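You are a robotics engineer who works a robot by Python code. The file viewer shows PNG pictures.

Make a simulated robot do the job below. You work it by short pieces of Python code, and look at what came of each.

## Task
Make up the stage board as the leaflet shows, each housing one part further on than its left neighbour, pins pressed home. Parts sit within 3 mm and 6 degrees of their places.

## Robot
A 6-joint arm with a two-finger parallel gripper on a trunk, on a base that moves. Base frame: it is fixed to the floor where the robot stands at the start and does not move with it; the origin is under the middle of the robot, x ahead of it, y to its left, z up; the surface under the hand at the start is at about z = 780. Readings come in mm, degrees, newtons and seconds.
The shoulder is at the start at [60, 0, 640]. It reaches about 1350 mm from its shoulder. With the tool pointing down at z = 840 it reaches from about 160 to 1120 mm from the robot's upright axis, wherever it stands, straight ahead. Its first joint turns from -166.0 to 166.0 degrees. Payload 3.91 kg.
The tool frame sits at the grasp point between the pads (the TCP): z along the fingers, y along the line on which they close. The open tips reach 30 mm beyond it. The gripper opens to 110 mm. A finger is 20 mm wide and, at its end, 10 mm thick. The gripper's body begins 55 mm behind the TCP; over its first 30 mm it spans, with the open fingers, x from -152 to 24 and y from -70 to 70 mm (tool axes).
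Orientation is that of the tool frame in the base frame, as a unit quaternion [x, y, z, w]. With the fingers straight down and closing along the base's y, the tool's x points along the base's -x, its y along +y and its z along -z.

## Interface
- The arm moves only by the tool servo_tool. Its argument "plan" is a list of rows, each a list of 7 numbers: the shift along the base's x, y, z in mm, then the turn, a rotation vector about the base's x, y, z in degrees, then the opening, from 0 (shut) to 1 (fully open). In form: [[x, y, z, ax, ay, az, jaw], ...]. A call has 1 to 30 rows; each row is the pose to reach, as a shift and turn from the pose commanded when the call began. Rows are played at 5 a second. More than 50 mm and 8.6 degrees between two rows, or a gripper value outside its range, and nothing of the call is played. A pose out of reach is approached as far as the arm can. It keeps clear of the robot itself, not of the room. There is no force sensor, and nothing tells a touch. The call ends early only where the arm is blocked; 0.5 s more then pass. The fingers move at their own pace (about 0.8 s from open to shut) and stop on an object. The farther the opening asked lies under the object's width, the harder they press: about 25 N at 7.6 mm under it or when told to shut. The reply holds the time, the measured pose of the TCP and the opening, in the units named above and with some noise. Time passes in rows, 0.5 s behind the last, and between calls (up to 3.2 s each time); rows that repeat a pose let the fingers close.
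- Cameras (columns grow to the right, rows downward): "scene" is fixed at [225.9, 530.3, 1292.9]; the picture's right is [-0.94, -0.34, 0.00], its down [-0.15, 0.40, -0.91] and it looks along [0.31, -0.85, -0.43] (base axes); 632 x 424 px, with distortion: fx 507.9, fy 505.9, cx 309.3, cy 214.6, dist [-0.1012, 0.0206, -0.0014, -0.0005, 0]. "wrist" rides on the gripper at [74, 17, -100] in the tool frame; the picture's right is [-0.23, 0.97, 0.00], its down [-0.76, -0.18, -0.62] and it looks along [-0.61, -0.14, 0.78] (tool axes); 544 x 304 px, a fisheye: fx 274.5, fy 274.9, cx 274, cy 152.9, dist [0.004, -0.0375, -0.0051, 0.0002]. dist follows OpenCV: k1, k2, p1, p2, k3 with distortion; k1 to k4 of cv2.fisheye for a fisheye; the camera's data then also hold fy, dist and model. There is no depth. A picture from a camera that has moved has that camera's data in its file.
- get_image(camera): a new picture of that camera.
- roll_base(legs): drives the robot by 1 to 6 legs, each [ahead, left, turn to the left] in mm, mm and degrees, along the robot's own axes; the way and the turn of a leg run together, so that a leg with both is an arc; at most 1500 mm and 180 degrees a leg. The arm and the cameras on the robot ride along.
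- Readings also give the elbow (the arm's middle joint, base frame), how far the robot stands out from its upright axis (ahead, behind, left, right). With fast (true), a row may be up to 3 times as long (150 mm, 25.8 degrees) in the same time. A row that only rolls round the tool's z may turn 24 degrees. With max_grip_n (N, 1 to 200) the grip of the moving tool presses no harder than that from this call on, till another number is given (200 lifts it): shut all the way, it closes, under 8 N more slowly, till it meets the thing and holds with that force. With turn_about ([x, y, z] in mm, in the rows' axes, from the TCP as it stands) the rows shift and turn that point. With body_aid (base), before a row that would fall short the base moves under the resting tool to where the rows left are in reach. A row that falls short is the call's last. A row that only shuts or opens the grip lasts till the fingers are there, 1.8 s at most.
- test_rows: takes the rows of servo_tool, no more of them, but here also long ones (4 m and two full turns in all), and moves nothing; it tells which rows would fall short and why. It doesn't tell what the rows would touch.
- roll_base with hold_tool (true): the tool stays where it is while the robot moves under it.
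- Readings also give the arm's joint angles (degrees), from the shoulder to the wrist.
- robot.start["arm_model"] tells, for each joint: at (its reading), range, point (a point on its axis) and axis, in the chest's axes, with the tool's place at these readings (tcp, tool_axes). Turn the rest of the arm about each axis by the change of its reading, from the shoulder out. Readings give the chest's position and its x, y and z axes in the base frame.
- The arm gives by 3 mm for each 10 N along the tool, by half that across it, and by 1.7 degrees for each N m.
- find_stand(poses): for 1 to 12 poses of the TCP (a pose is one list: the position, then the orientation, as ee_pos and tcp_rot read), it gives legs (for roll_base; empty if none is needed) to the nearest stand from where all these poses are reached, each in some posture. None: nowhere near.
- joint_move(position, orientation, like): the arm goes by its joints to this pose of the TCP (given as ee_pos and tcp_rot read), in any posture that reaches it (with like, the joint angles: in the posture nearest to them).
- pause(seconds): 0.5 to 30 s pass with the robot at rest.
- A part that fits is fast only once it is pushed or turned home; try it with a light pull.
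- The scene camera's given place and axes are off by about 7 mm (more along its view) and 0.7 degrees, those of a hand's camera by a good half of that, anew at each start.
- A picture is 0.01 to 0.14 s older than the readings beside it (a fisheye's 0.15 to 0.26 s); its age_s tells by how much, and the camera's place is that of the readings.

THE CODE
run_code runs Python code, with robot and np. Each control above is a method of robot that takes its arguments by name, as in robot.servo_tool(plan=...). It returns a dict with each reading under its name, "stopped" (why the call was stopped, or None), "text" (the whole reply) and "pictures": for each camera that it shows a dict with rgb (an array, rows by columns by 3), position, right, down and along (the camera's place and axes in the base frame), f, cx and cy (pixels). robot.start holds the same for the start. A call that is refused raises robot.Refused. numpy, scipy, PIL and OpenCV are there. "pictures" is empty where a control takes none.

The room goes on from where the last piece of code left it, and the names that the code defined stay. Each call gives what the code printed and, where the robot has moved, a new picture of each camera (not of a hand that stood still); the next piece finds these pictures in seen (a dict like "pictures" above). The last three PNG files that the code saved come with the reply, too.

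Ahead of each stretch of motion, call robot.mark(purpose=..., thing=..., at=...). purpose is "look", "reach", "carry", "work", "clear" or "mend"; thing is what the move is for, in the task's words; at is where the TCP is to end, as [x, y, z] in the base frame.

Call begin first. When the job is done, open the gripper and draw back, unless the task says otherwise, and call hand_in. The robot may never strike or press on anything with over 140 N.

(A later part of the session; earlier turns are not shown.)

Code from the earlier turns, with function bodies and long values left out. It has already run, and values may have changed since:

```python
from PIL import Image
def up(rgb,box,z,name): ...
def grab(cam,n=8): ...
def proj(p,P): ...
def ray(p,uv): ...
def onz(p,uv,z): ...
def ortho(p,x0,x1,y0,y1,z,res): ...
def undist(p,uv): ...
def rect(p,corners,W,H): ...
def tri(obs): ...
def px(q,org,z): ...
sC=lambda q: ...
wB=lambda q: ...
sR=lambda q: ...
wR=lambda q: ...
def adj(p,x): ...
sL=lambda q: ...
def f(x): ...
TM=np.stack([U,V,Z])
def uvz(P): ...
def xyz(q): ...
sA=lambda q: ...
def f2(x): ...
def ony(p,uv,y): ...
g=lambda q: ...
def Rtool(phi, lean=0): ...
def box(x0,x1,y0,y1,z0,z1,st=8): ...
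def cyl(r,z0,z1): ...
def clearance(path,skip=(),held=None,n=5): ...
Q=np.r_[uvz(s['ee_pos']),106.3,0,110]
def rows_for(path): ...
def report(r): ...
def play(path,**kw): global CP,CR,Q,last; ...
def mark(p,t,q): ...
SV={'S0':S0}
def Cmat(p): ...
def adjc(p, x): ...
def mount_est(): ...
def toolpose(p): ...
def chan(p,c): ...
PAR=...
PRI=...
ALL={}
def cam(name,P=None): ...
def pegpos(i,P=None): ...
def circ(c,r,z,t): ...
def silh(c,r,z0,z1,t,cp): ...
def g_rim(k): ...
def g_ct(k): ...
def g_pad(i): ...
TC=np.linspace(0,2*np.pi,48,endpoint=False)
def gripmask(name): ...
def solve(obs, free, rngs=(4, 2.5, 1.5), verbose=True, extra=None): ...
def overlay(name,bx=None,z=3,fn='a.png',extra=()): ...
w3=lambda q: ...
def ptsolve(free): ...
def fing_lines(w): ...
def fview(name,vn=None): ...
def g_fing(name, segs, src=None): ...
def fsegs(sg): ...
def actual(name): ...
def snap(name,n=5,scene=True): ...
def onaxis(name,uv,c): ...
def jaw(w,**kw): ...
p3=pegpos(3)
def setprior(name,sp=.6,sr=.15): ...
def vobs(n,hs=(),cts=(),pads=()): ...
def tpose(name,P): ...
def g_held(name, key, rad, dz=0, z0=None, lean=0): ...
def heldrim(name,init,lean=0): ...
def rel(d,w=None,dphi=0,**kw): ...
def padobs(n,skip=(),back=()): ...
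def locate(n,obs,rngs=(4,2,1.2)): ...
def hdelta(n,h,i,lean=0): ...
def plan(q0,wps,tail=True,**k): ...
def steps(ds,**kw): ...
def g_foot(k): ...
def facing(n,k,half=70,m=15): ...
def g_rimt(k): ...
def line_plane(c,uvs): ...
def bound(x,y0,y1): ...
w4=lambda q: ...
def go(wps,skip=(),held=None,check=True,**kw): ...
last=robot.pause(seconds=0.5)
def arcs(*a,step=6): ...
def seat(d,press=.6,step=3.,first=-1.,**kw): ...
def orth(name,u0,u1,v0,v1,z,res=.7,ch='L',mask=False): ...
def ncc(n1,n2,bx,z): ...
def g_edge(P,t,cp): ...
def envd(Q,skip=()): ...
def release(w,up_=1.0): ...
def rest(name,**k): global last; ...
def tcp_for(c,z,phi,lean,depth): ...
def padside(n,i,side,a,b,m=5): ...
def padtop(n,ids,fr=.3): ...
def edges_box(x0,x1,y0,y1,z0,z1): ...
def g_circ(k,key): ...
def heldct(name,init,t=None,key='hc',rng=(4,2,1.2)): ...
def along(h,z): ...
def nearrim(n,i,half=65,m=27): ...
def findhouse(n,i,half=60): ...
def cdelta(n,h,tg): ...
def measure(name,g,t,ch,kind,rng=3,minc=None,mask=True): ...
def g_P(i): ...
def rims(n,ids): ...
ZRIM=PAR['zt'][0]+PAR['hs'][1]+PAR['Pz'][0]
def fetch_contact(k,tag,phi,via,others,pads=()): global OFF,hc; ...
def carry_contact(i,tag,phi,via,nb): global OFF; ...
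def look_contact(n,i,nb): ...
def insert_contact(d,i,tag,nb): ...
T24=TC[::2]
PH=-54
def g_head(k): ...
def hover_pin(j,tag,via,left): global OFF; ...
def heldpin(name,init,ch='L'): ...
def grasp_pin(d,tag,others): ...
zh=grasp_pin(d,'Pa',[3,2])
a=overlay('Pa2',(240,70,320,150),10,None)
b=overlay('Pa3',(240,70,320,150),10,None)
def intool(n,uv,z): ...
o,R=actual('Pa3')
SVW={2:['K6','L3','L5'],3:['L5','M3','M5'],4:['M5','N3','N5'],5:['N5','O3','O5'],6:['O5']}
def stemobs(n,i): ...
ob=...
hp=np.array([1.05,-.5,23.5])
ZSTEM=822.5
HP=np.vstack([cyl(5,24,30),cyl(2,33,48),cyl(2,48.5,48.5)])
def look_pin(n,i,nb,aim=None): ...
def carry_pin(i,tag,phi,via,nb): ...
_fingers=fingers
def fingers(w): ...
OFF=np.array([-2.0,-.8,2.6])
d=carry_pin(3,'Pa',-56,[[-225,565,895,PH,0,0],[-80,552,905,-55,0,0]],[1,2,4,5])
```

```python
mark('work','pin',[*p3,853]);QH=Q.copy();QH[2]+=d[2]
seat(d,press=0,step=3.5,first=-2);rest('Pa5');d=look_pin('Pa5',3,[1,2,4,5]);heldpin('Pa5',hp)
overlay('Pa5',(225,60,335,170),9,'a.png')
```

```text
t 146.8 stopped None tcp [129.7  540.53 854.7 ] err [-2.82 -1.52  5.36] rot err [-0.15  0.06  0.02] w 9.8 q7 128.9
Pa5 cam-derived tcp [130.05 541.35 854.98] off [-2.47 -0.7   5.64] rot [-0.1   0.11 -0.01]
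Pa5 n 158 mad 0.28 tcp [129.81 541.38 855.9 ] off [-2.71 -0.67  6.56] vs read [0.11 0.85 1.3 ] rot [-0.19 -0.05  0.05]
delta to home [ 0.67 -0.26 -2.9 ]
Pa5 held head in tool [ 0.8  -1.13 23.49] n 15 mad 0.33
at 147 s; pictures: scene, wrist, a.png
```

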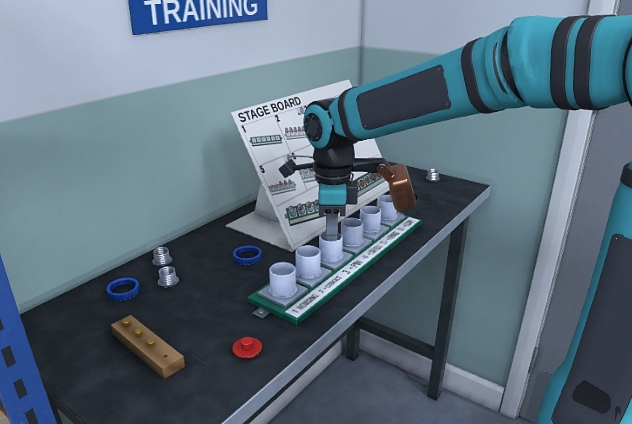

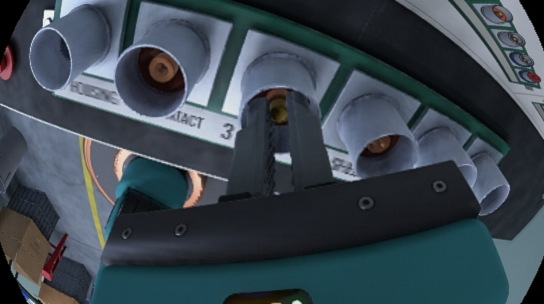

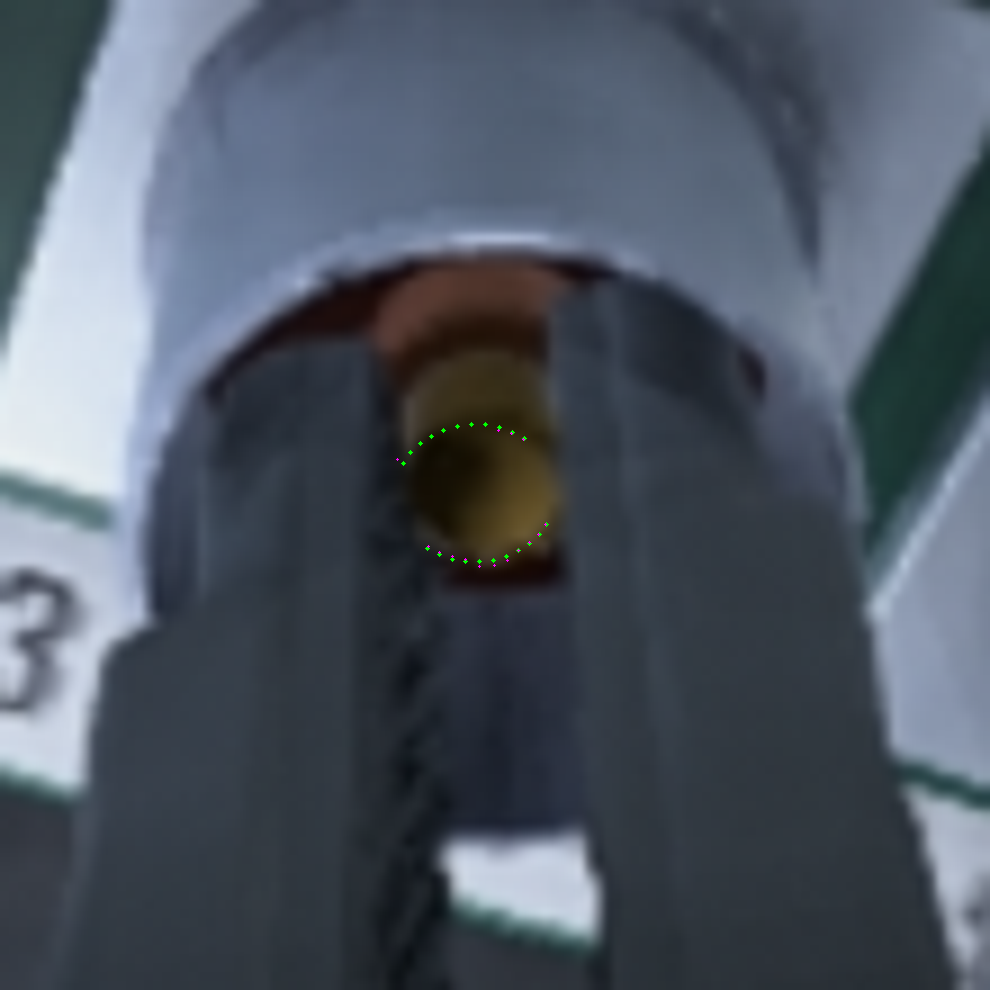

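```python
steps([[0,0,-2],[0,0,-4],[0,0,-6]]);rest('Pa6');d=look_pin('Pa6',3,[1,2,4,5]);heldpin('Pa6',hp)
overlay('Pa6',(225,60,335,170),9,'a.png')
```

```text
t 148.1 stopped None tcp [131.12 541.05 855.2 ] err [-1.4  -1.   11.86] rot err [-0.05  0.1   0.02] w 9.8 q7 128.9
Pa6 cam-derived tcp [128.94 540.74 853.6 ] off [-3.58 -1.31 10.26] rot [-0.05  0.16  0.08]
Pa6 n 160 mad 0.30 tcp [129.86 541.4  854.42] off [-2.67 -0.65 11.08] vs read [-1.23  0.25 -0.78] rot [-0.15  0.04  0.01]
delta to home [ 0.7  -0.31 -1.42]
Pa6 held head in tool [ 0.58 -1.08 23.48] n 15 mad 0.49
at 149 s; pictures: scene, wrist, a.png
```

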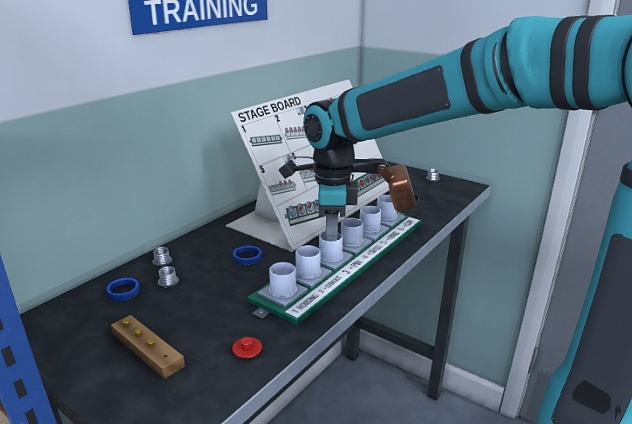

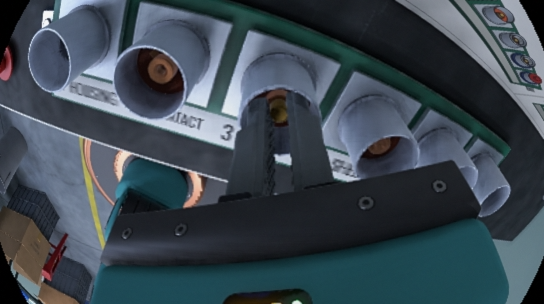

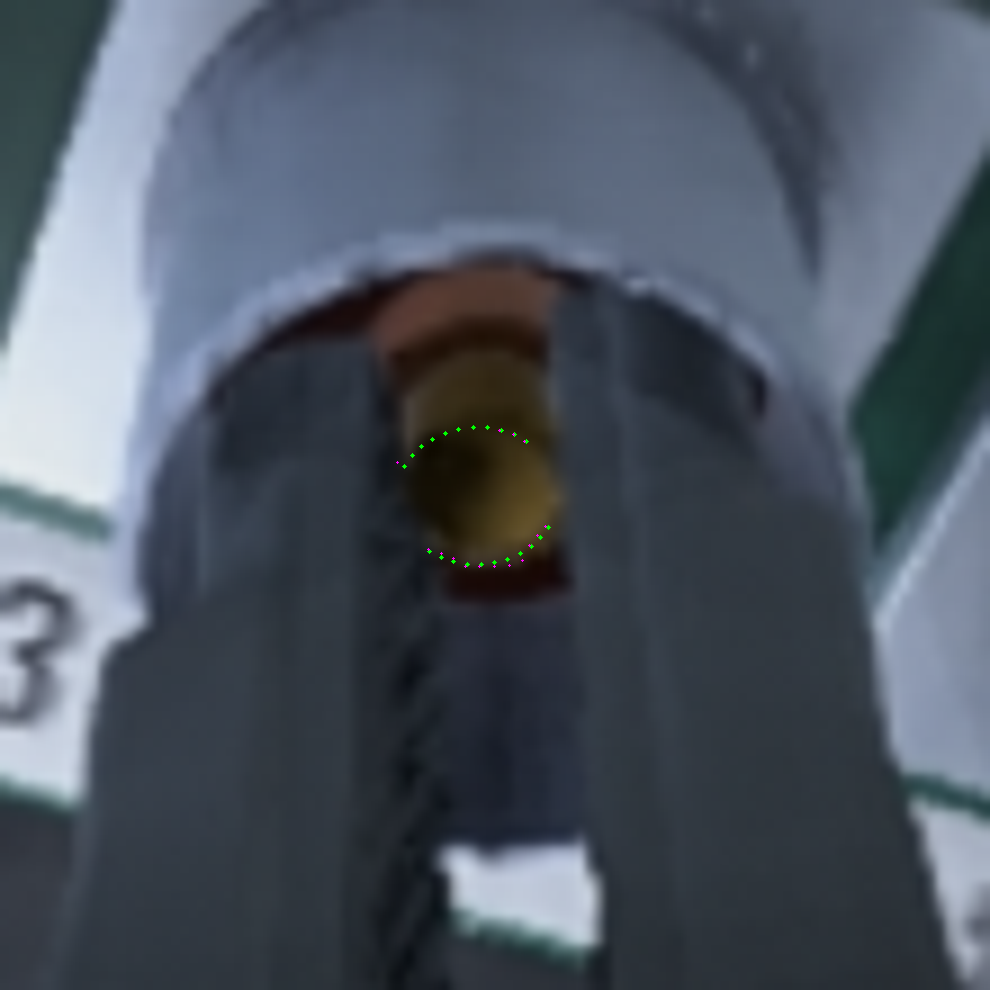

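```python
steps([[0,0,-2],[0,0,-4]]);rest('Pa7');d=look_pin('Pa7',3,[1,2,4,5]);heldpin('Pa7',hp)
Image.fromarray(np.hstack([np.array(Image.fromarray(ALL[n]['rgb']).crop((250,75,310,140)).resize((540,585),Image.BICUBIC)) for n in('Pa5','Pa6','Pa7')]).astype(float).__mul__(2).clip(0,255).astype(np.uint8)).save('a.png')
```

```text
t 149.2 stopped None tcp [131.12 541.05 855.1 ] err [-1.4  -1.   15.76] rot err [0.   0.   0.02] w 9.8 q7 129.0
Pa7 cam-derived tcp [130.15 540.51 853.48] off [-2.37 -1.54 14.14] rot [0.02 0.02 0.02]
Pa7 n 166 mad 0.33 tcp [129.82 541.26 854.36] off [-2.7  -0.79 15.02] vs read [-1.2   0.24 -0.74] rot [ 0.   -0.08 -0.03]
delta to home [ 0.64 -0.29 -1.36]
Pa7 held head in tool [ 0.09 -0.35 23.52] n 15 mad 0.30
at 150 s; pictures: scene, wrist, a.png
```

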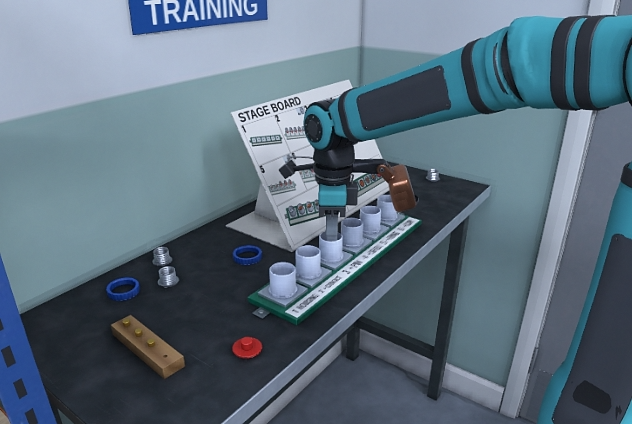

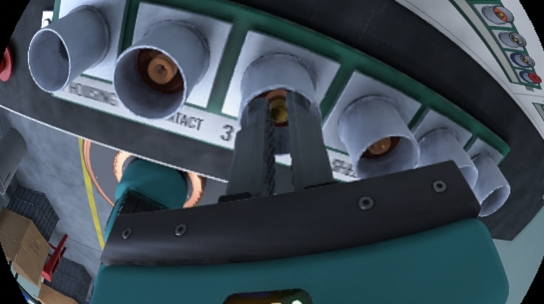

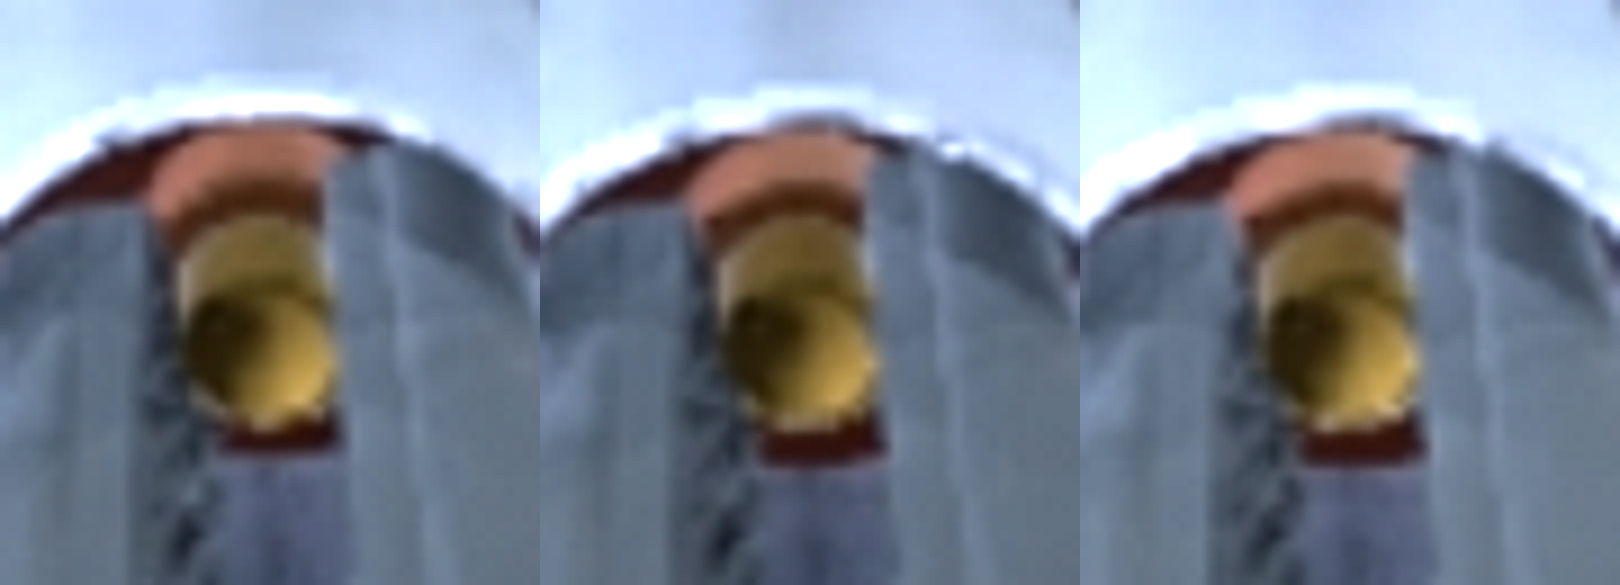

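```python
ZN0=Q[2]+11.6  # commanded height at which the pin is home with no load
steps([[0,0,5],[0,0,10],[0,0,12.5],[0,0,14.8]]);rest('Pa8');d=look_pin('Pa8',3,[1,2,4,5])
Image.fromarray(np.hstack([np.array(Image.fromarray(ALL[n]['rgb']).crop((230,45,330,165)).resize((700,840),Image.BICUBIC)) for n in('Pa7','Pa8')]).astype(float).__mul__(1.5).clip(0,255).astype(np.uint8)).save('a.png')
Image.fromarray(np.hstack([np.array(Image.fromarray(SV[n]['rgb']).crop((305,215,360,275)).resize((660,720),Image.BICUBIC)) for n in('Pa7','Pa8')])).save('b.png')
```

```text
t 150.9 stopped None tcp [131.16 542.31 855.6 ] err [-1.36  0.26  1.46] rot err [-0.3   0.11  0.02] w 9.8 q7 128.9
Pa8 cam-derived tcp [128.78 541.08 855.23] off [-3.74 -0.97  1.09] rot [-0.23  0.13 -0.01]
Pa8 n 155 mad 0.29 tcp [129.99 541.18 856.09] off [-2.53 -0.87  1.95] vs read [-1.17 -1.13  0.49] rot [-0.4  -0.03  0.05]
delta to home [ 0.51  0.1  -3.09]
at 151 s; pictures: scene, wrist, a.png, b.png
```

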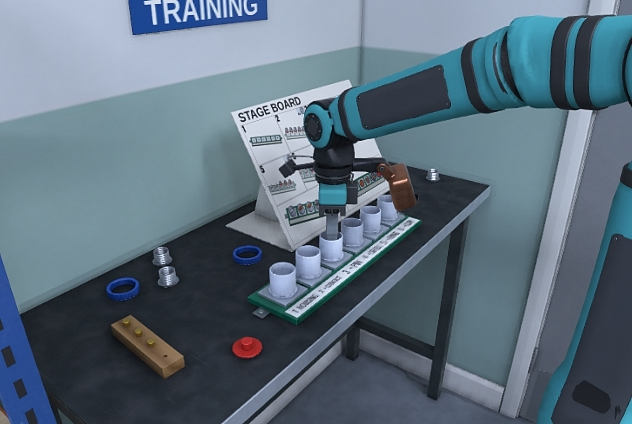

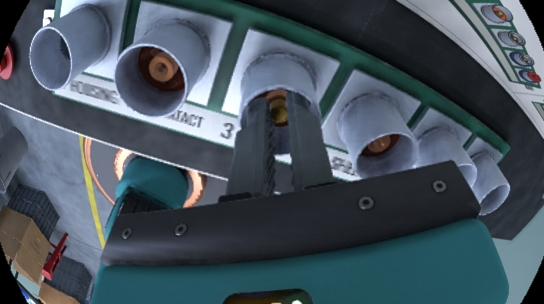

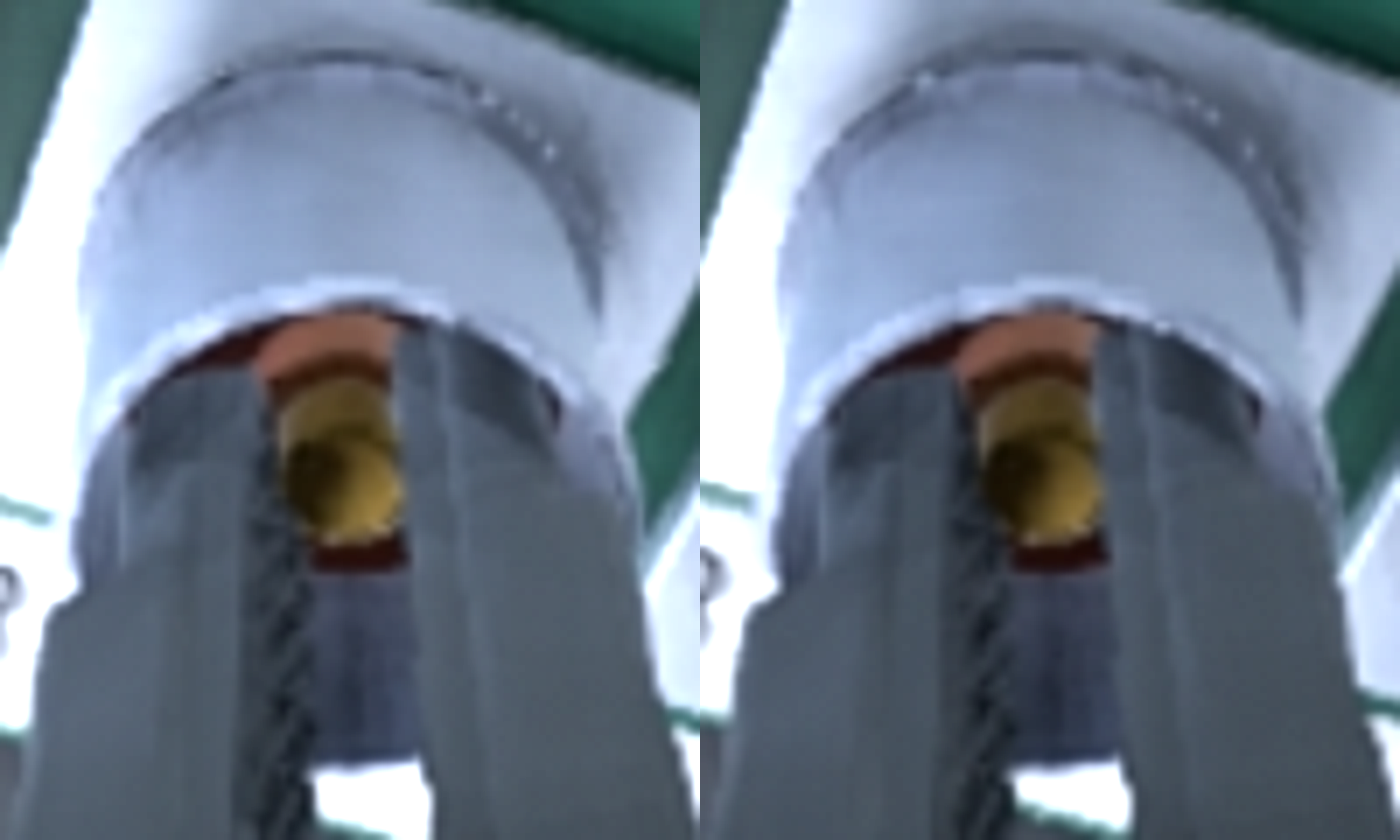

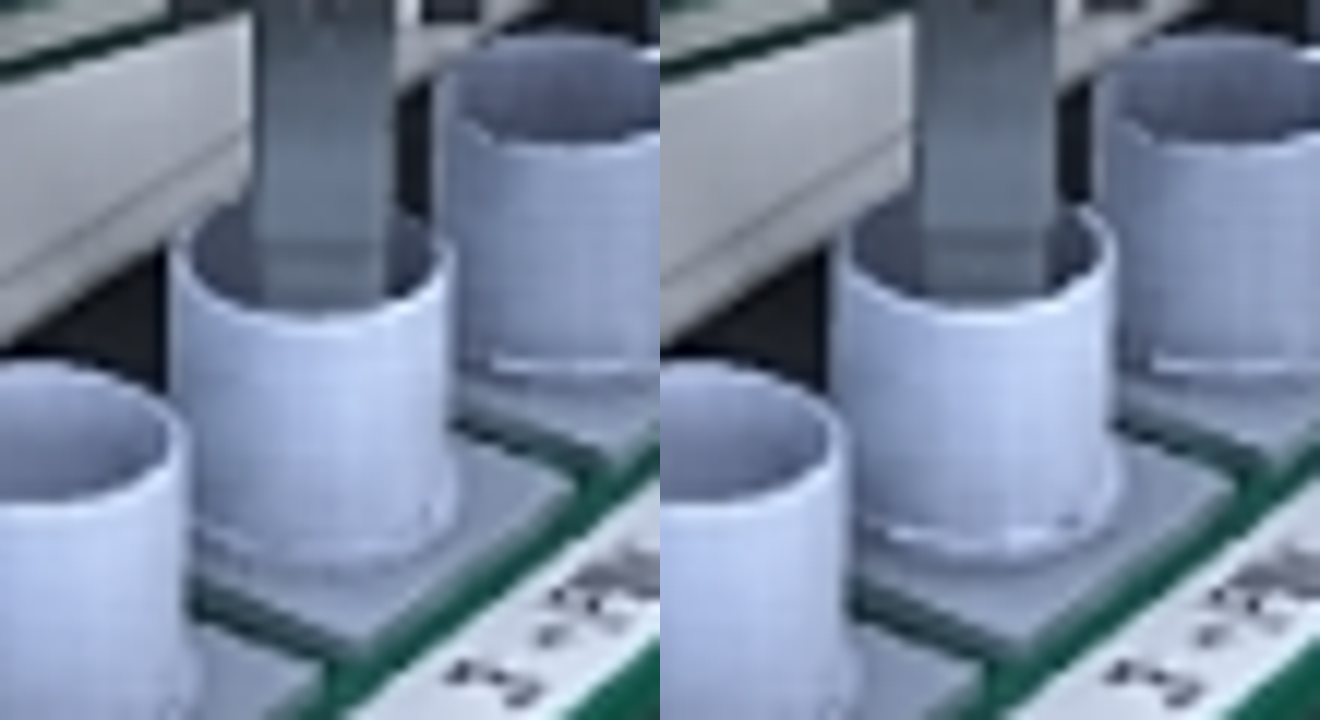

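```python
def leave_pin(i,tag,down):
    mark('clear','pin',[*PAR['P%d'%i],892]);c=((TM@Rtool(Q[3]))@(hp+[0,.4,0]))[:2]*.8
    steps([[0,0,-down,0],[0,0,-down,0],[0,0,-down,13.0]]);snap(tag+'9',scene=False)
    steps([[*c,3],[*c,9],[*c,17],[*c,25]]);snap(tag+'10')
    Image.fromarray(np.hstack([np.array(Image.fromarray(ALL[n]['rgb']).crop((230,35,330,155)).resize((700,840),Image.BICUBIC)) for n in(tag+'9',tag+'10')]).astype(float).__mul__(1.5).clip(0,255).astype(np.uint8)).save('a.png')
leave_pin(3,'Pa',2.6)
up(SV['Pa10']['rgb'],(300,210,365,280),11,'b.png')
```

```text
t 152.2 stopped None tcp [131.5  541.89 852.6 ] err [-1.02 -0.16  1.06] rot err [-0.36 -0.04  0.02] w 12.7 q7 129.0
Pa9 cam-derived tcp [129.13 541.01 853.62] off [-3.39 -1.04  2.08] rot [-0.18  0.02 -0.  ]
t 153.5 stopped None tcp [129.37 541.68 877.9 ] err [-2.62 -1.02  1.36] rot err [-0.36 -0.04  0.02] w 12.7 q7 129.1
Pa10 cam-derived tcp [129.82 542.3  878.73] off [-2.16 -0.4   2.19] rot [-0.27  0.05 -0.06]
at 154 s; pictures: scene, wrist, a.png, b.png
```

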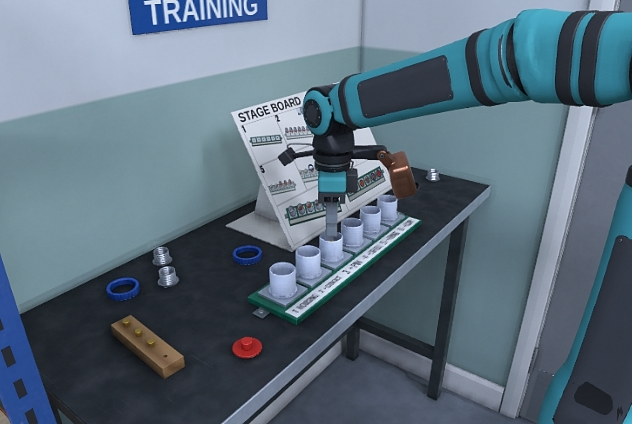

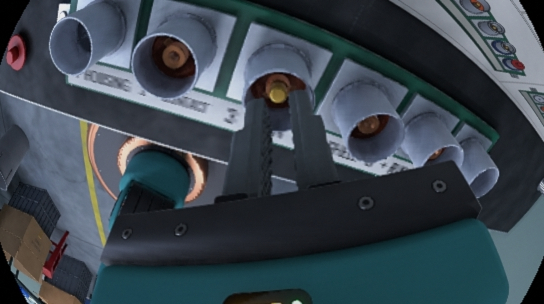

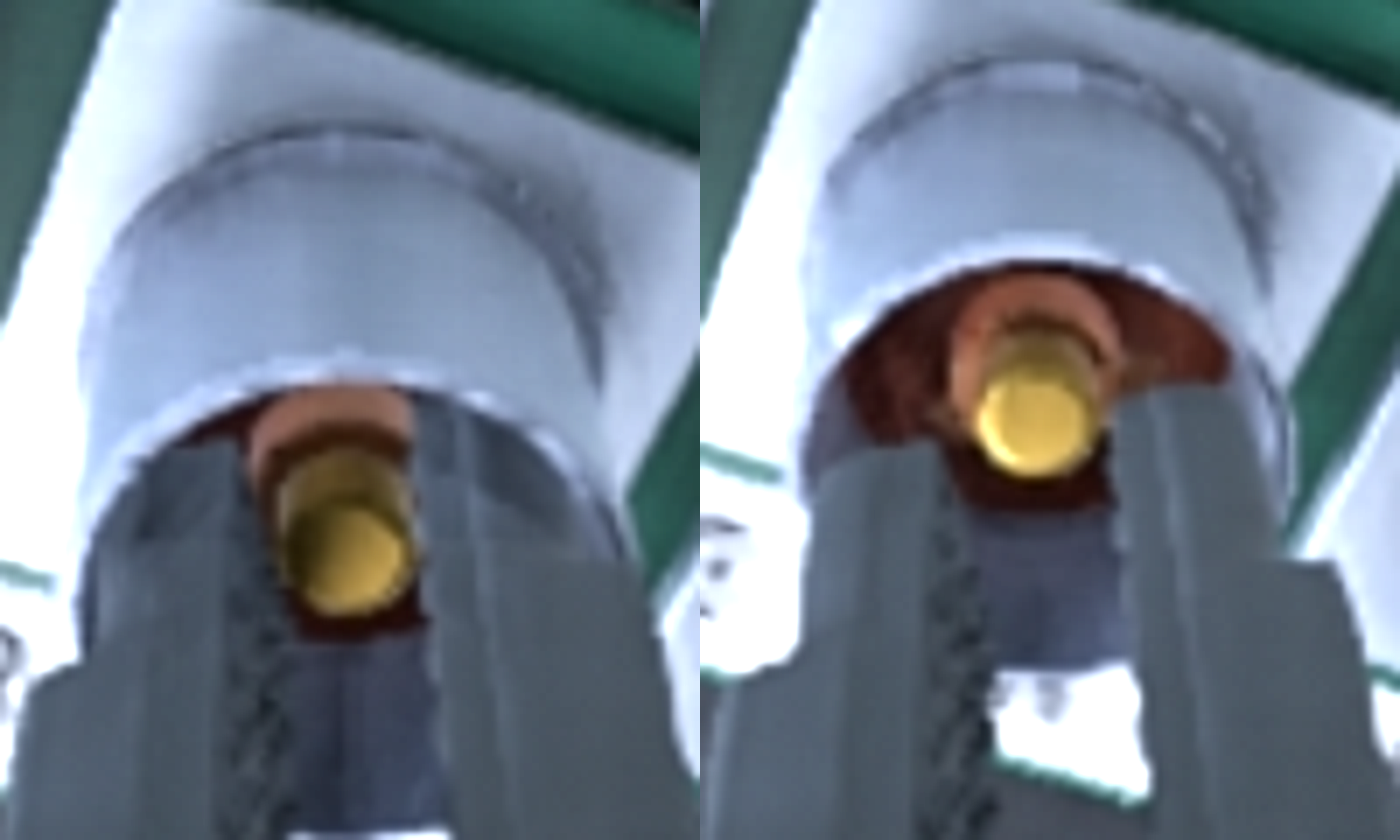

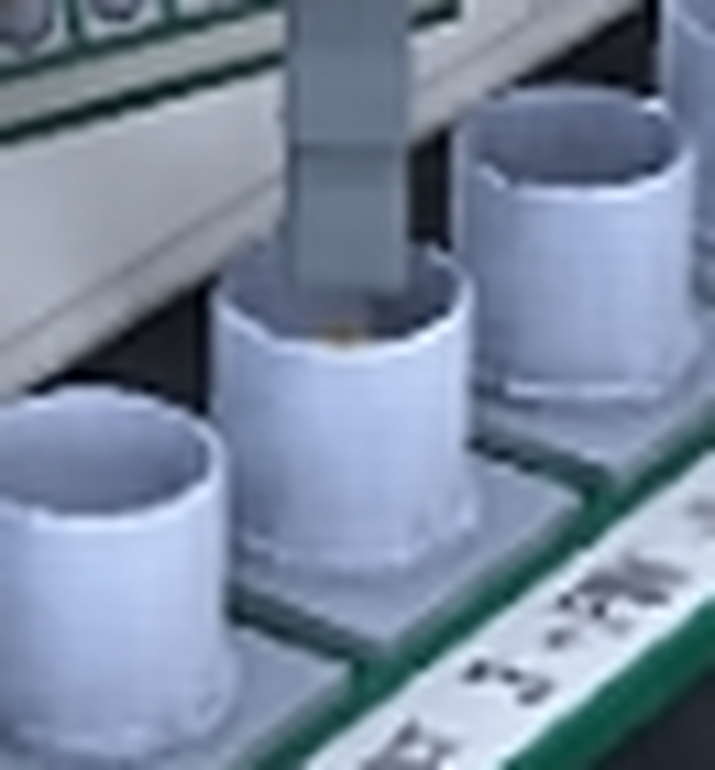

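```python
def get_pin(j,tag,left,i,nb):
    global OFF,hp
    OFF=np.array([-2.3,-.3,2.7]);c=PAR['n%d'%j]
    d=hover_pin(j,tag,[[*(Q[:2]+OFF[:2]),893,Q[3],0,15],[-150,c[1]-12,890,PH,0,22]],left)
    zh=grasp_pin(d,tag,[k for k in left if k!=j]);h_=heldpin(tag+'2',[0,-.4,zh]);overlay(tag+'2',(240,70,320,150),8,'b.png')
    hp=np.array([h_[0]-.25,-.5,zh]);assert 9.3<last['width']<10.5 and abs(hp[0])<2.5
    # straight up out of the block, then on in one flow
    steps([[0,0,3],[0,0,10],[0,0,20]]) if False else None
    x0=Q[:2]+np.array([-2.0,-.8]);OFF=np.array([-2.0,-.8,2.9])
    return carry_pin(i,tag,-56,[[*x0,885,PH,0,0],[-120,(c[1]+541)/2,906,-55,0,0]],nb)
_go=go
def go(wps,skip=(),held=None,check=True,**kw):
    return _go(wps,skip,held,check,**kw)
def carry_pin(i,tag,phi,via,nb):
    t=PAR['P%d'%i]-((TM@Rtool(phi))@hp)[:2];mark('carry','pin',[*t,853])
    # the first 20 mm stay slow and straight: the shank is still in the block
    q0=Q.copy();pre=[np.r_[q0[:2],q0[2]+z,q0[3:]] for z in(3,10,21)]
    W=[np.r_[np.array(w[:3],float)-OFF,w[3:]] for w in via+[[*t,903,phi,0,0],[*t,886,phi,0,0],[*t,876.5,phi,0,0]]]
    pa=np.vstack([pre,plan(pre[-1],W,vend=6,tail=False,blend=14,acc=22)]);c=clearance(pa[2:]+np.r_[OFF,0,0,0],['P%d'%i,'block'],HP,3);print(len(pa),c);assert c[0][0][0]>4
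    play(pa);rest(tag+'4')
    d=look_pin(tag+'4',i,nb);o,R=actual(tag+'4');solve.obs=[]
    overlay(tag+'4',(225,50,335,150),9,'a.png',[circ(PAR['T%d'%i],7.9,ZSTEM,TC)[0],circ(PAR['P%d'%i],20,ZRIM,TC)[0],circ((0,0),2,0,TC[::4])[0]+o+R@(hp+[0,0,25])]);return d
d=get_pin(3,'Pb',[1,2,3],4,[2,3,5])
```

```text
13 rows; clear [((10.0, 12), ('fing', 'block')), ((18.1, 0), ('fing', 'P3')), ((20.3, 4), ('fing', 'P1'))]
t 156.9 stopped None tcp [-244.37  601.59  846.6 ] err [-1.97 -2.11  1.3 ] rot err [-0.05 -0.15 -0.25] w 21.5 q7 167.0
Pb1 cam-derived tcp [-245.17  603.03  845.08] off [-2.77 -0.67 -0.22] rot [ 0.1  -0.18 -0.28]
Pb1 n 48 mad 0.28 tcp [-244.34  602.5   846.3 ] off [-1.94 -1.2   1.  ] vs read [ 0.03  0.91 -0.3 ] rot [ 0.02 -0.21 -0.29]
to grasp [ -0.14   1.13 -15.7 ]
t 158.5 stopped None tcp [-243.18  602.88  830.9 ] err [-0.67 -1.73  1.3 ] rot err [-0.05 -0.15 -0.25] w 21.5 q7 166.9
t 159.0 stopped None tcp [-243.71  603.97  831.7 ] err [-1.2  -0.63  2.1 ] rot err [-0.16 -0.2  -0.25] w 9.5 q7 166.9
Pb2 cam-derived tcp [-244.78  602.67  831.78] off [-2.27 -1.93  2.18] rot [-0.04 -0.05 -0.16]
Pb2 n 19 mad 0.22 tcp [-243.12  603.5   831.78] off [-0.61 -1.1   2.17] vs read [ 0.59 -0.47  0.08] rot [-0.1  -0.19 -0.15]
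head top z in tool 25.376596625043362
Pb2 held head in tool [ 0.87 -0.56 25.37] n 13 mad 0.19
19 [((14.1, 11), ('held', 'P3')), ((14.8, 9), ('held', 'P2')), ((15.5, 7), ('held', 'P1'))]
t 163.9 stopped None tcp [203.19 539.72 874.5 ] err [-0.85 -1.34  0.9 ] rot err [-0.1  -0.05  0.13] w 9.7 q7 121.4
Pb4 cam-derived tcp [202.75 539.47 873.5 ] off [-1.28 -1.6  -0.1 ] rot [-0.11 -0.13  0.1 ]
Pb4 n 146 mad 0.32 tcp [202.53 540.78 875.07] off [-1.5  -0.29  1.47] vs read [-0.65  1.06  0.67] rot [-0.12 -0.01  0.03]
delta to home [ -0.33  -0.42 -20.19]
at 164 s; pictures: scene, wrist, b.png, a.png
```

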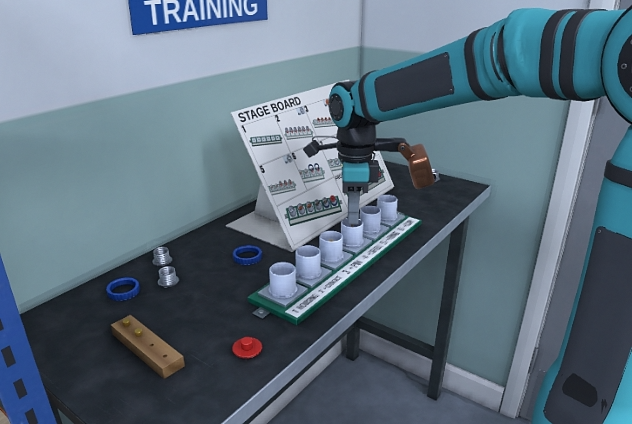

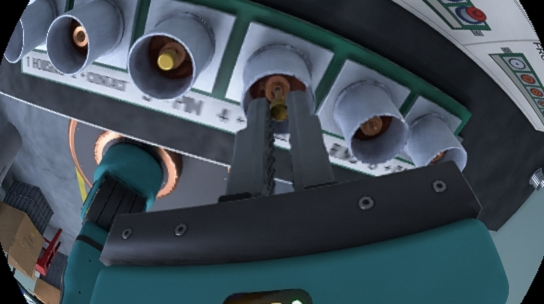

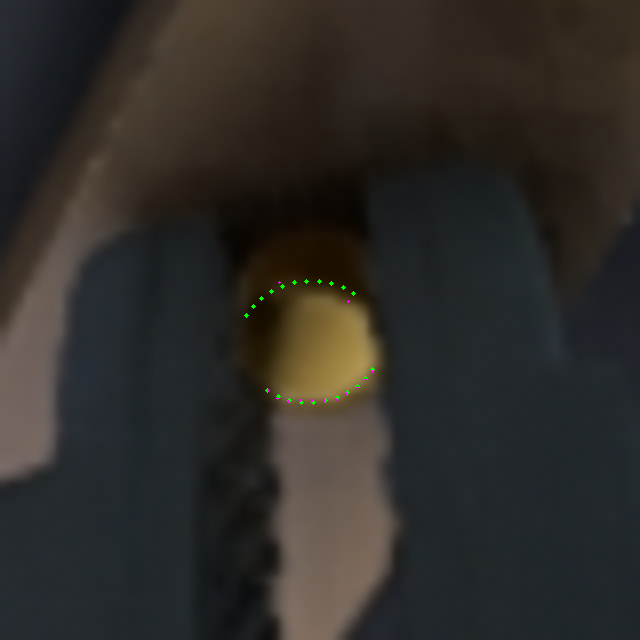

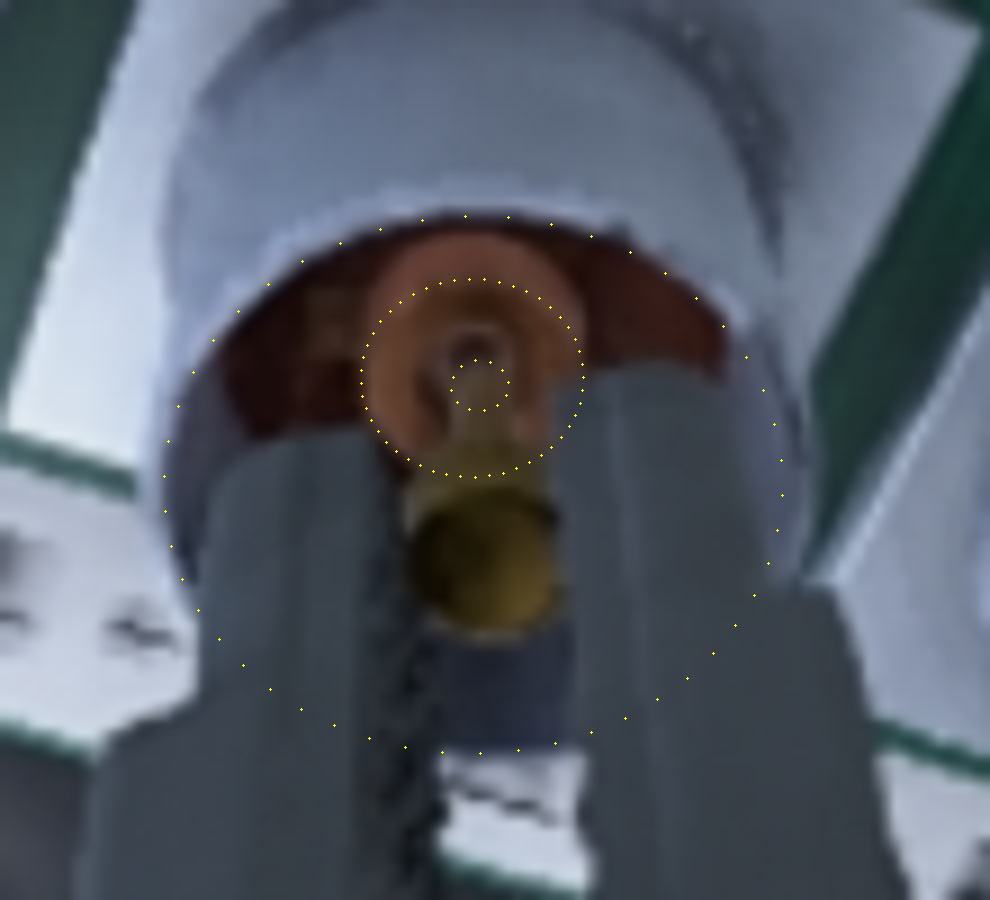

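```python
def press_pin(d,i,tag,nb,extra=10.5):
    mark('work','pin',[*PAR['P%d'%i],853]);z1=d[2]+1.4;global ZFREE
    ZFREE=Q[2]+z1
    zs=list(np.linspace(-1.5,z1+4,5))+list(np.linspace(z1+4,z1-extra,7)[1:])
    steps([[.7*d[0],.7*d[1],z] for z in zs]);rest(tag+'7');d=look_pin(tag+'7',i,nb);heldpin(tag+'7',hp);return d
def cmp(ns,fn='a.png',bx=(230,45,330,165),z=7,g=1.5,S=ALL):
    Image.fromarray(np.hstack([np.array(Image.fromarray(S[n]['rgb']).crop(bx).resize(((bx[2]-bx[0])*z,(bx[3]-bx[1])*z),Image.BICUBIC)) for n in ns]).astype(float).__mul__(g).clip(0,255).astype(np.uint8)).save(fn)
d=press_pin(d,4,'Pb',[2,3,5]);cmp(['Pa7','Pb7'],bx=(250,75,310,140),z=10,g=2)
```

```text
t 166.7 stopped None tcp [200.16 540.09 854.7 ] err [-3.64 -0.69 10.39] rot err [-0.06 -0.15  0.25] w 9.9 q7 121.5
Pb7 cam-derived tcp [200.9  540.22 853.34] off [-2.9  -0.55  9.03] rot [ 0.08 -0.08  0.12]
Pb7 n 116 mad 0.35 tcp [201.11 540.41 854.73] off [-2.69 -0.37 10.42] vs read [0.92 0.41 0.03] rot [-0.08 -0.08  0.03]
delta to home [ 1.04 -0.07  0.15]
Pb7 held head in tool [-1.43 -0.71 25.38] n 14 mad 0.29
at 167 s; pictures: scene, wrist, a.png
```

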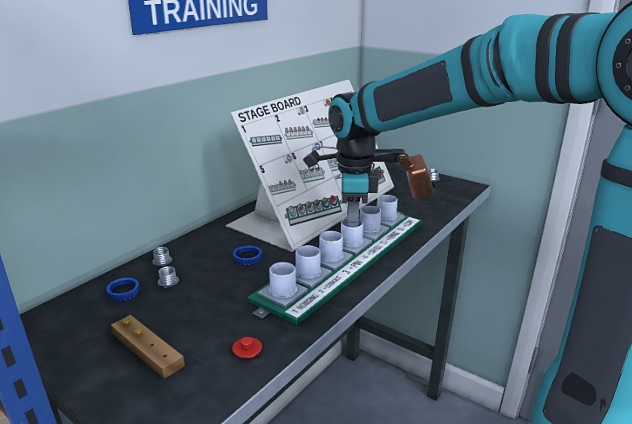

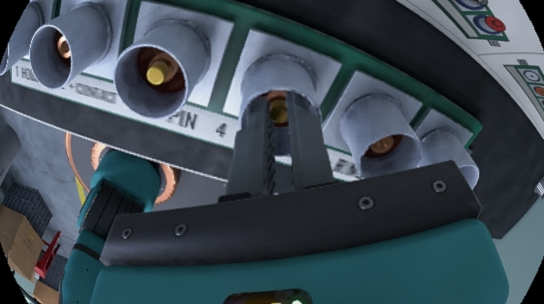

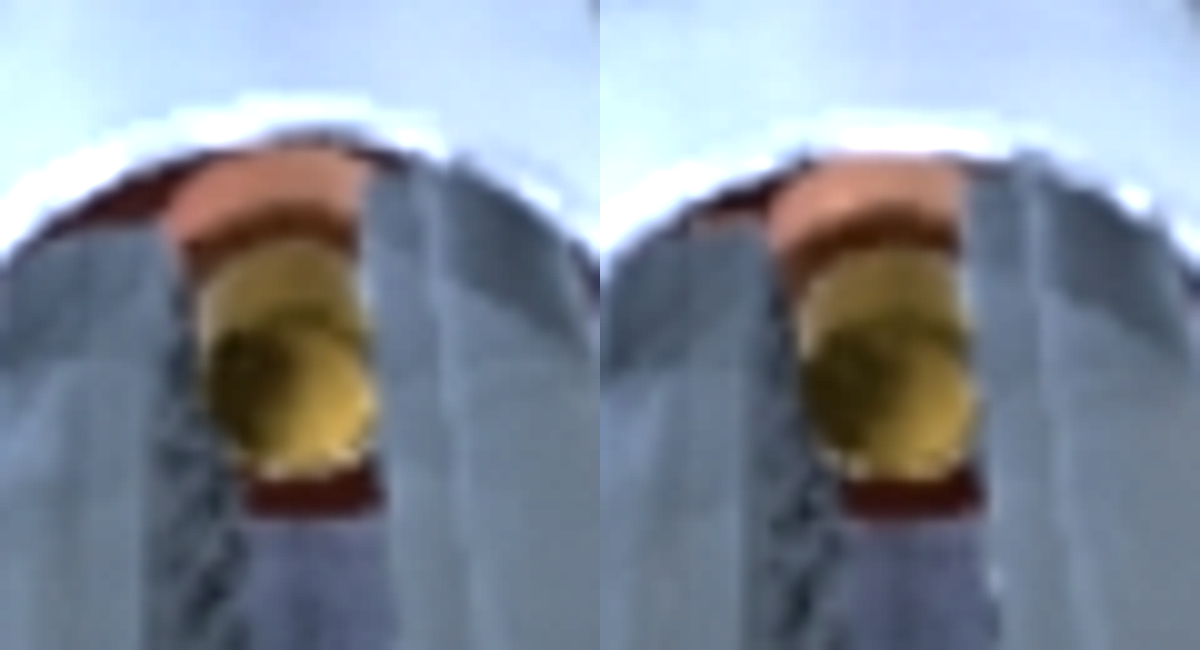

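```python
locate('Pa10',padtop('Pa10',[1,2,3,4,5],.22)+rims('Pa10',[1,2,4,5]))
PAR['N3']=PAR['T3'].copy();PAR['ph']=np.array([4.9,829.5-PAR['zt'][0]])
solve([(n,g_circ('N3','ph'),T24,'L','out',None,False) for n in('Pa10','Pb4','Pb7')],['N3','ph'],rngs=(3,2,1.2));print('head top z',PAR['ph'][1]+PAR['zt'][0],PAR['N3']-pegpos(3))
def pinex(i,z=ZSTEM,c=None):
    c=PAR['N%d'%i] if c is None else c
    return [circ(c,7.75,z,TC)[0],circ(c,5,z,T24)[0]]
ims=[]
for n in('Pa10','Pb4','Pb7'):
    c0=proj(cam(n),xyz(np.r_[PAR['N3'],826]))[0].astype(int);bx=(c0[0]-22,c0[1]-22,c0[0]+22,c0[1]+22)
    ims.append(np.vstack([overlay(n,bx,12,None,pinex(3)),np.array(Image.fromarray(ALL[n]['rgb']).crop(bx).resize((528,528),Image.BICUBIC))]))
Image.fromarray((np.hstack(ims)*1.4).clip(0,255).astype(np.uint8)).save('a.png')
```

```text
Pa10 n 203 mad 0.28 tcp [129.82 542.41 879.16] off [-2.16 -0.29  2.62] vs read [0.46 0.72 1.26] rot [-0.37 -0.08  0.06]
n 68 mad px 0.3064693760262865
  N3 [129.1  541.07] +- [0.08 0.17]
  ph [ 5.01 48.97] +- [0.05 0.29]
head top z 830.1428693456861 [-0.61 -0.1 ]
at 167 s; pictures: a.png
```

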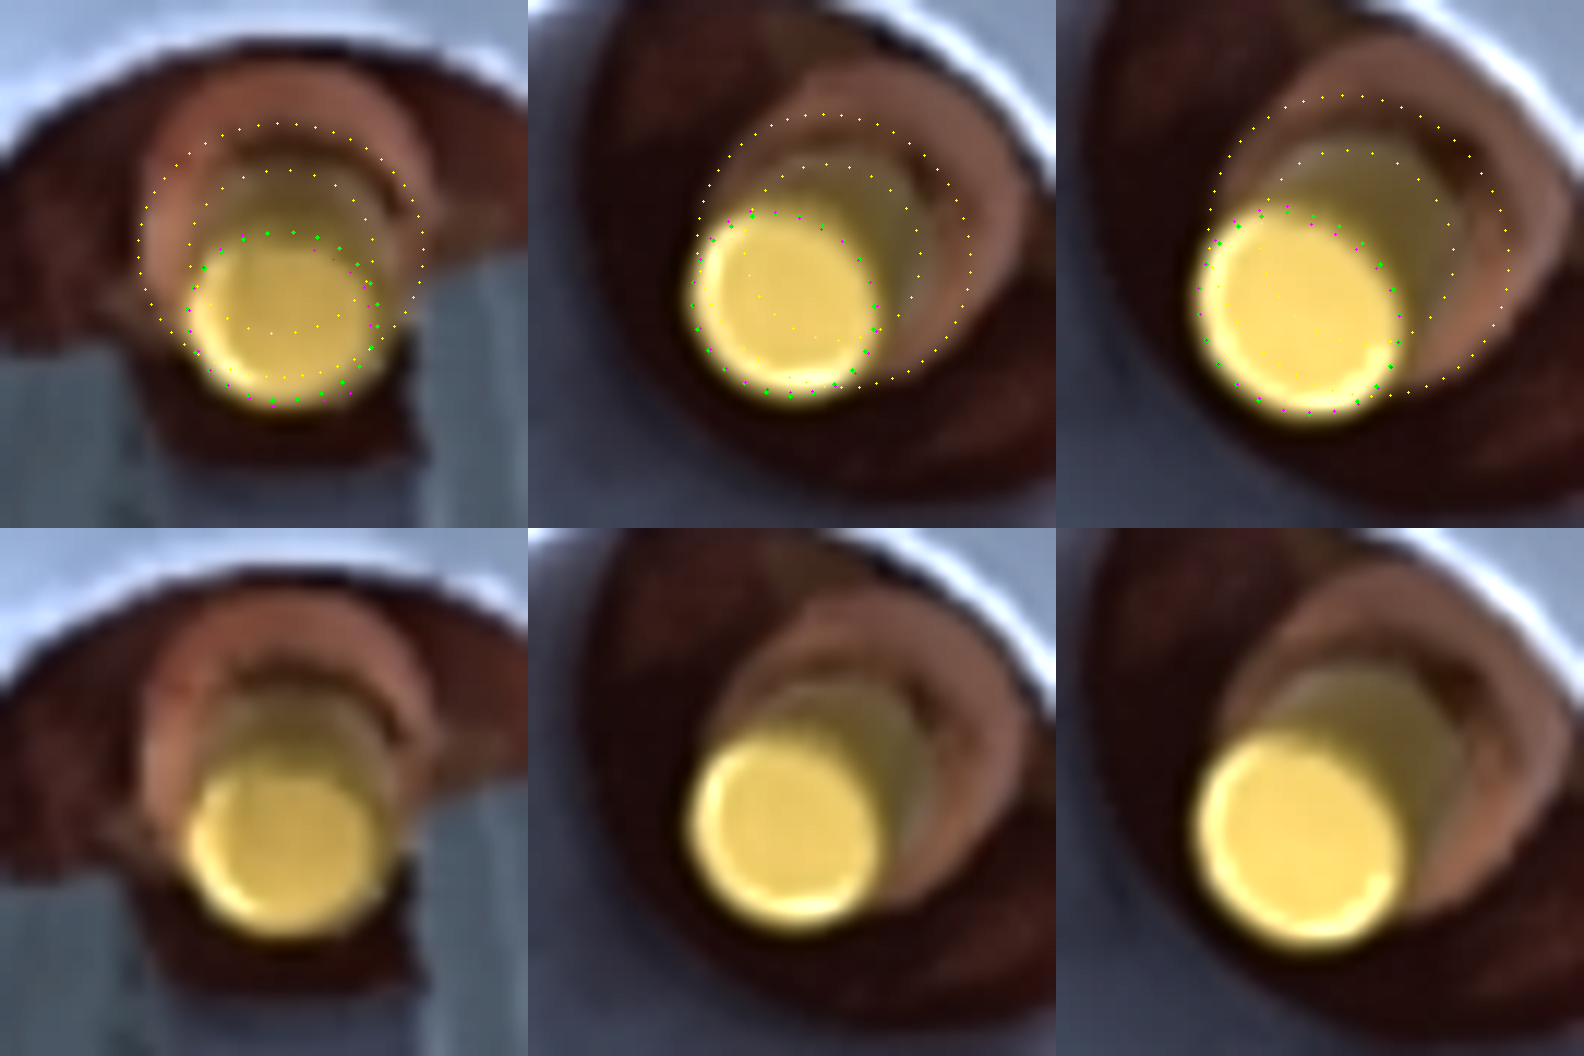

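```python
def pull_pin(i,tag,nb):
    z0=actual(tag+'7')[0][2];r_=z0-Q[2]-1.6+2.3
    steps([[0,0,r_*.4],[0,0,r_*.72],[0,0,r_*.88],[0,0,r_]]);rest(tag+'8');look_pin(tag+'8',i,nb);rise=actual(tag+'8')[0][2]-z0
    # shift of the housing's near rim and the stem in the hand's picture
    def prof(n): return chan(ALL[n],'R')[82:101,272:286].mean(1)
    a,b=prof(tag+'7'),prof(tag+'8');x=np.arange(len(a));sh=np.arange(-3,3.01,.1);e=[np.std((np.interp(x+s_,x,b)-a)[3:-3]) for s_ in sh]
    print('hand rose %.2f; rim+stem shift in picture %.1f px (a free pin would give %.1f)'%(rise,sh[np.argmin(e)],-rise*.95))
    cmp([tag+'7',tag+'8'],'b.png');return rise,sh[np.argmin(e)]
rise,sh=pull_pin(4,'Pb',[2,3,5])
if rise>1.2 and abs(sh)<.35*rise: leave_pin(4,'Pb',rise+.9)
```

```text
t 168.9 stopped None tcp [202.09 539.19 857.5 ] err [-1.71 -1.58  2.07] rot err [-0.1  -0.05  0.13] w 9.6 q7 121.4
Pb8 cam-derived tcp [201.66 539.43 856.53] off [-2.14 -1.34  1.1 ] rot [-0.15 -0.07  0.22]
Pb8 n 129 mad 0.29 tcp [201.73 539.86 858.04] off [-2.07 -0.91  2.62] vs read [-0.49  0.74  0.54] rot [-0.26 -0.01 -0.01]
delta to home [ 0.48  0.61 -3.17]
hand rose 3.32; rim+stem shift in picture -0.1 px (a free pin would give -3.1)
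t 170.4 stopped None tcp [202.44 538.36 853.5 ] err [-1.36 -2.42  2.29] rot err [0.1  0.05 0.13] w 12.8 q7 121.3
Pb9 cam-derived tcp [200.94 539.33 853.22] off [-2.86 -1.44  2.01] rot [ 0.09 -0.05  0.23]
t 171.7 stopped None tcp [201.27 538.43 878.2 ] err [-2.18 -2.71  1.99] rot err [0.   0.   0.13] w 12.9 q7 121.4
Pb10 cam-derived tcp [201.09 539.49 879.15] off [-2.36 -1.65  2.94] rot [-0.01 -0.06  0.09]
at 172 s; pictures: scene, wrist, b.png, a.png
```

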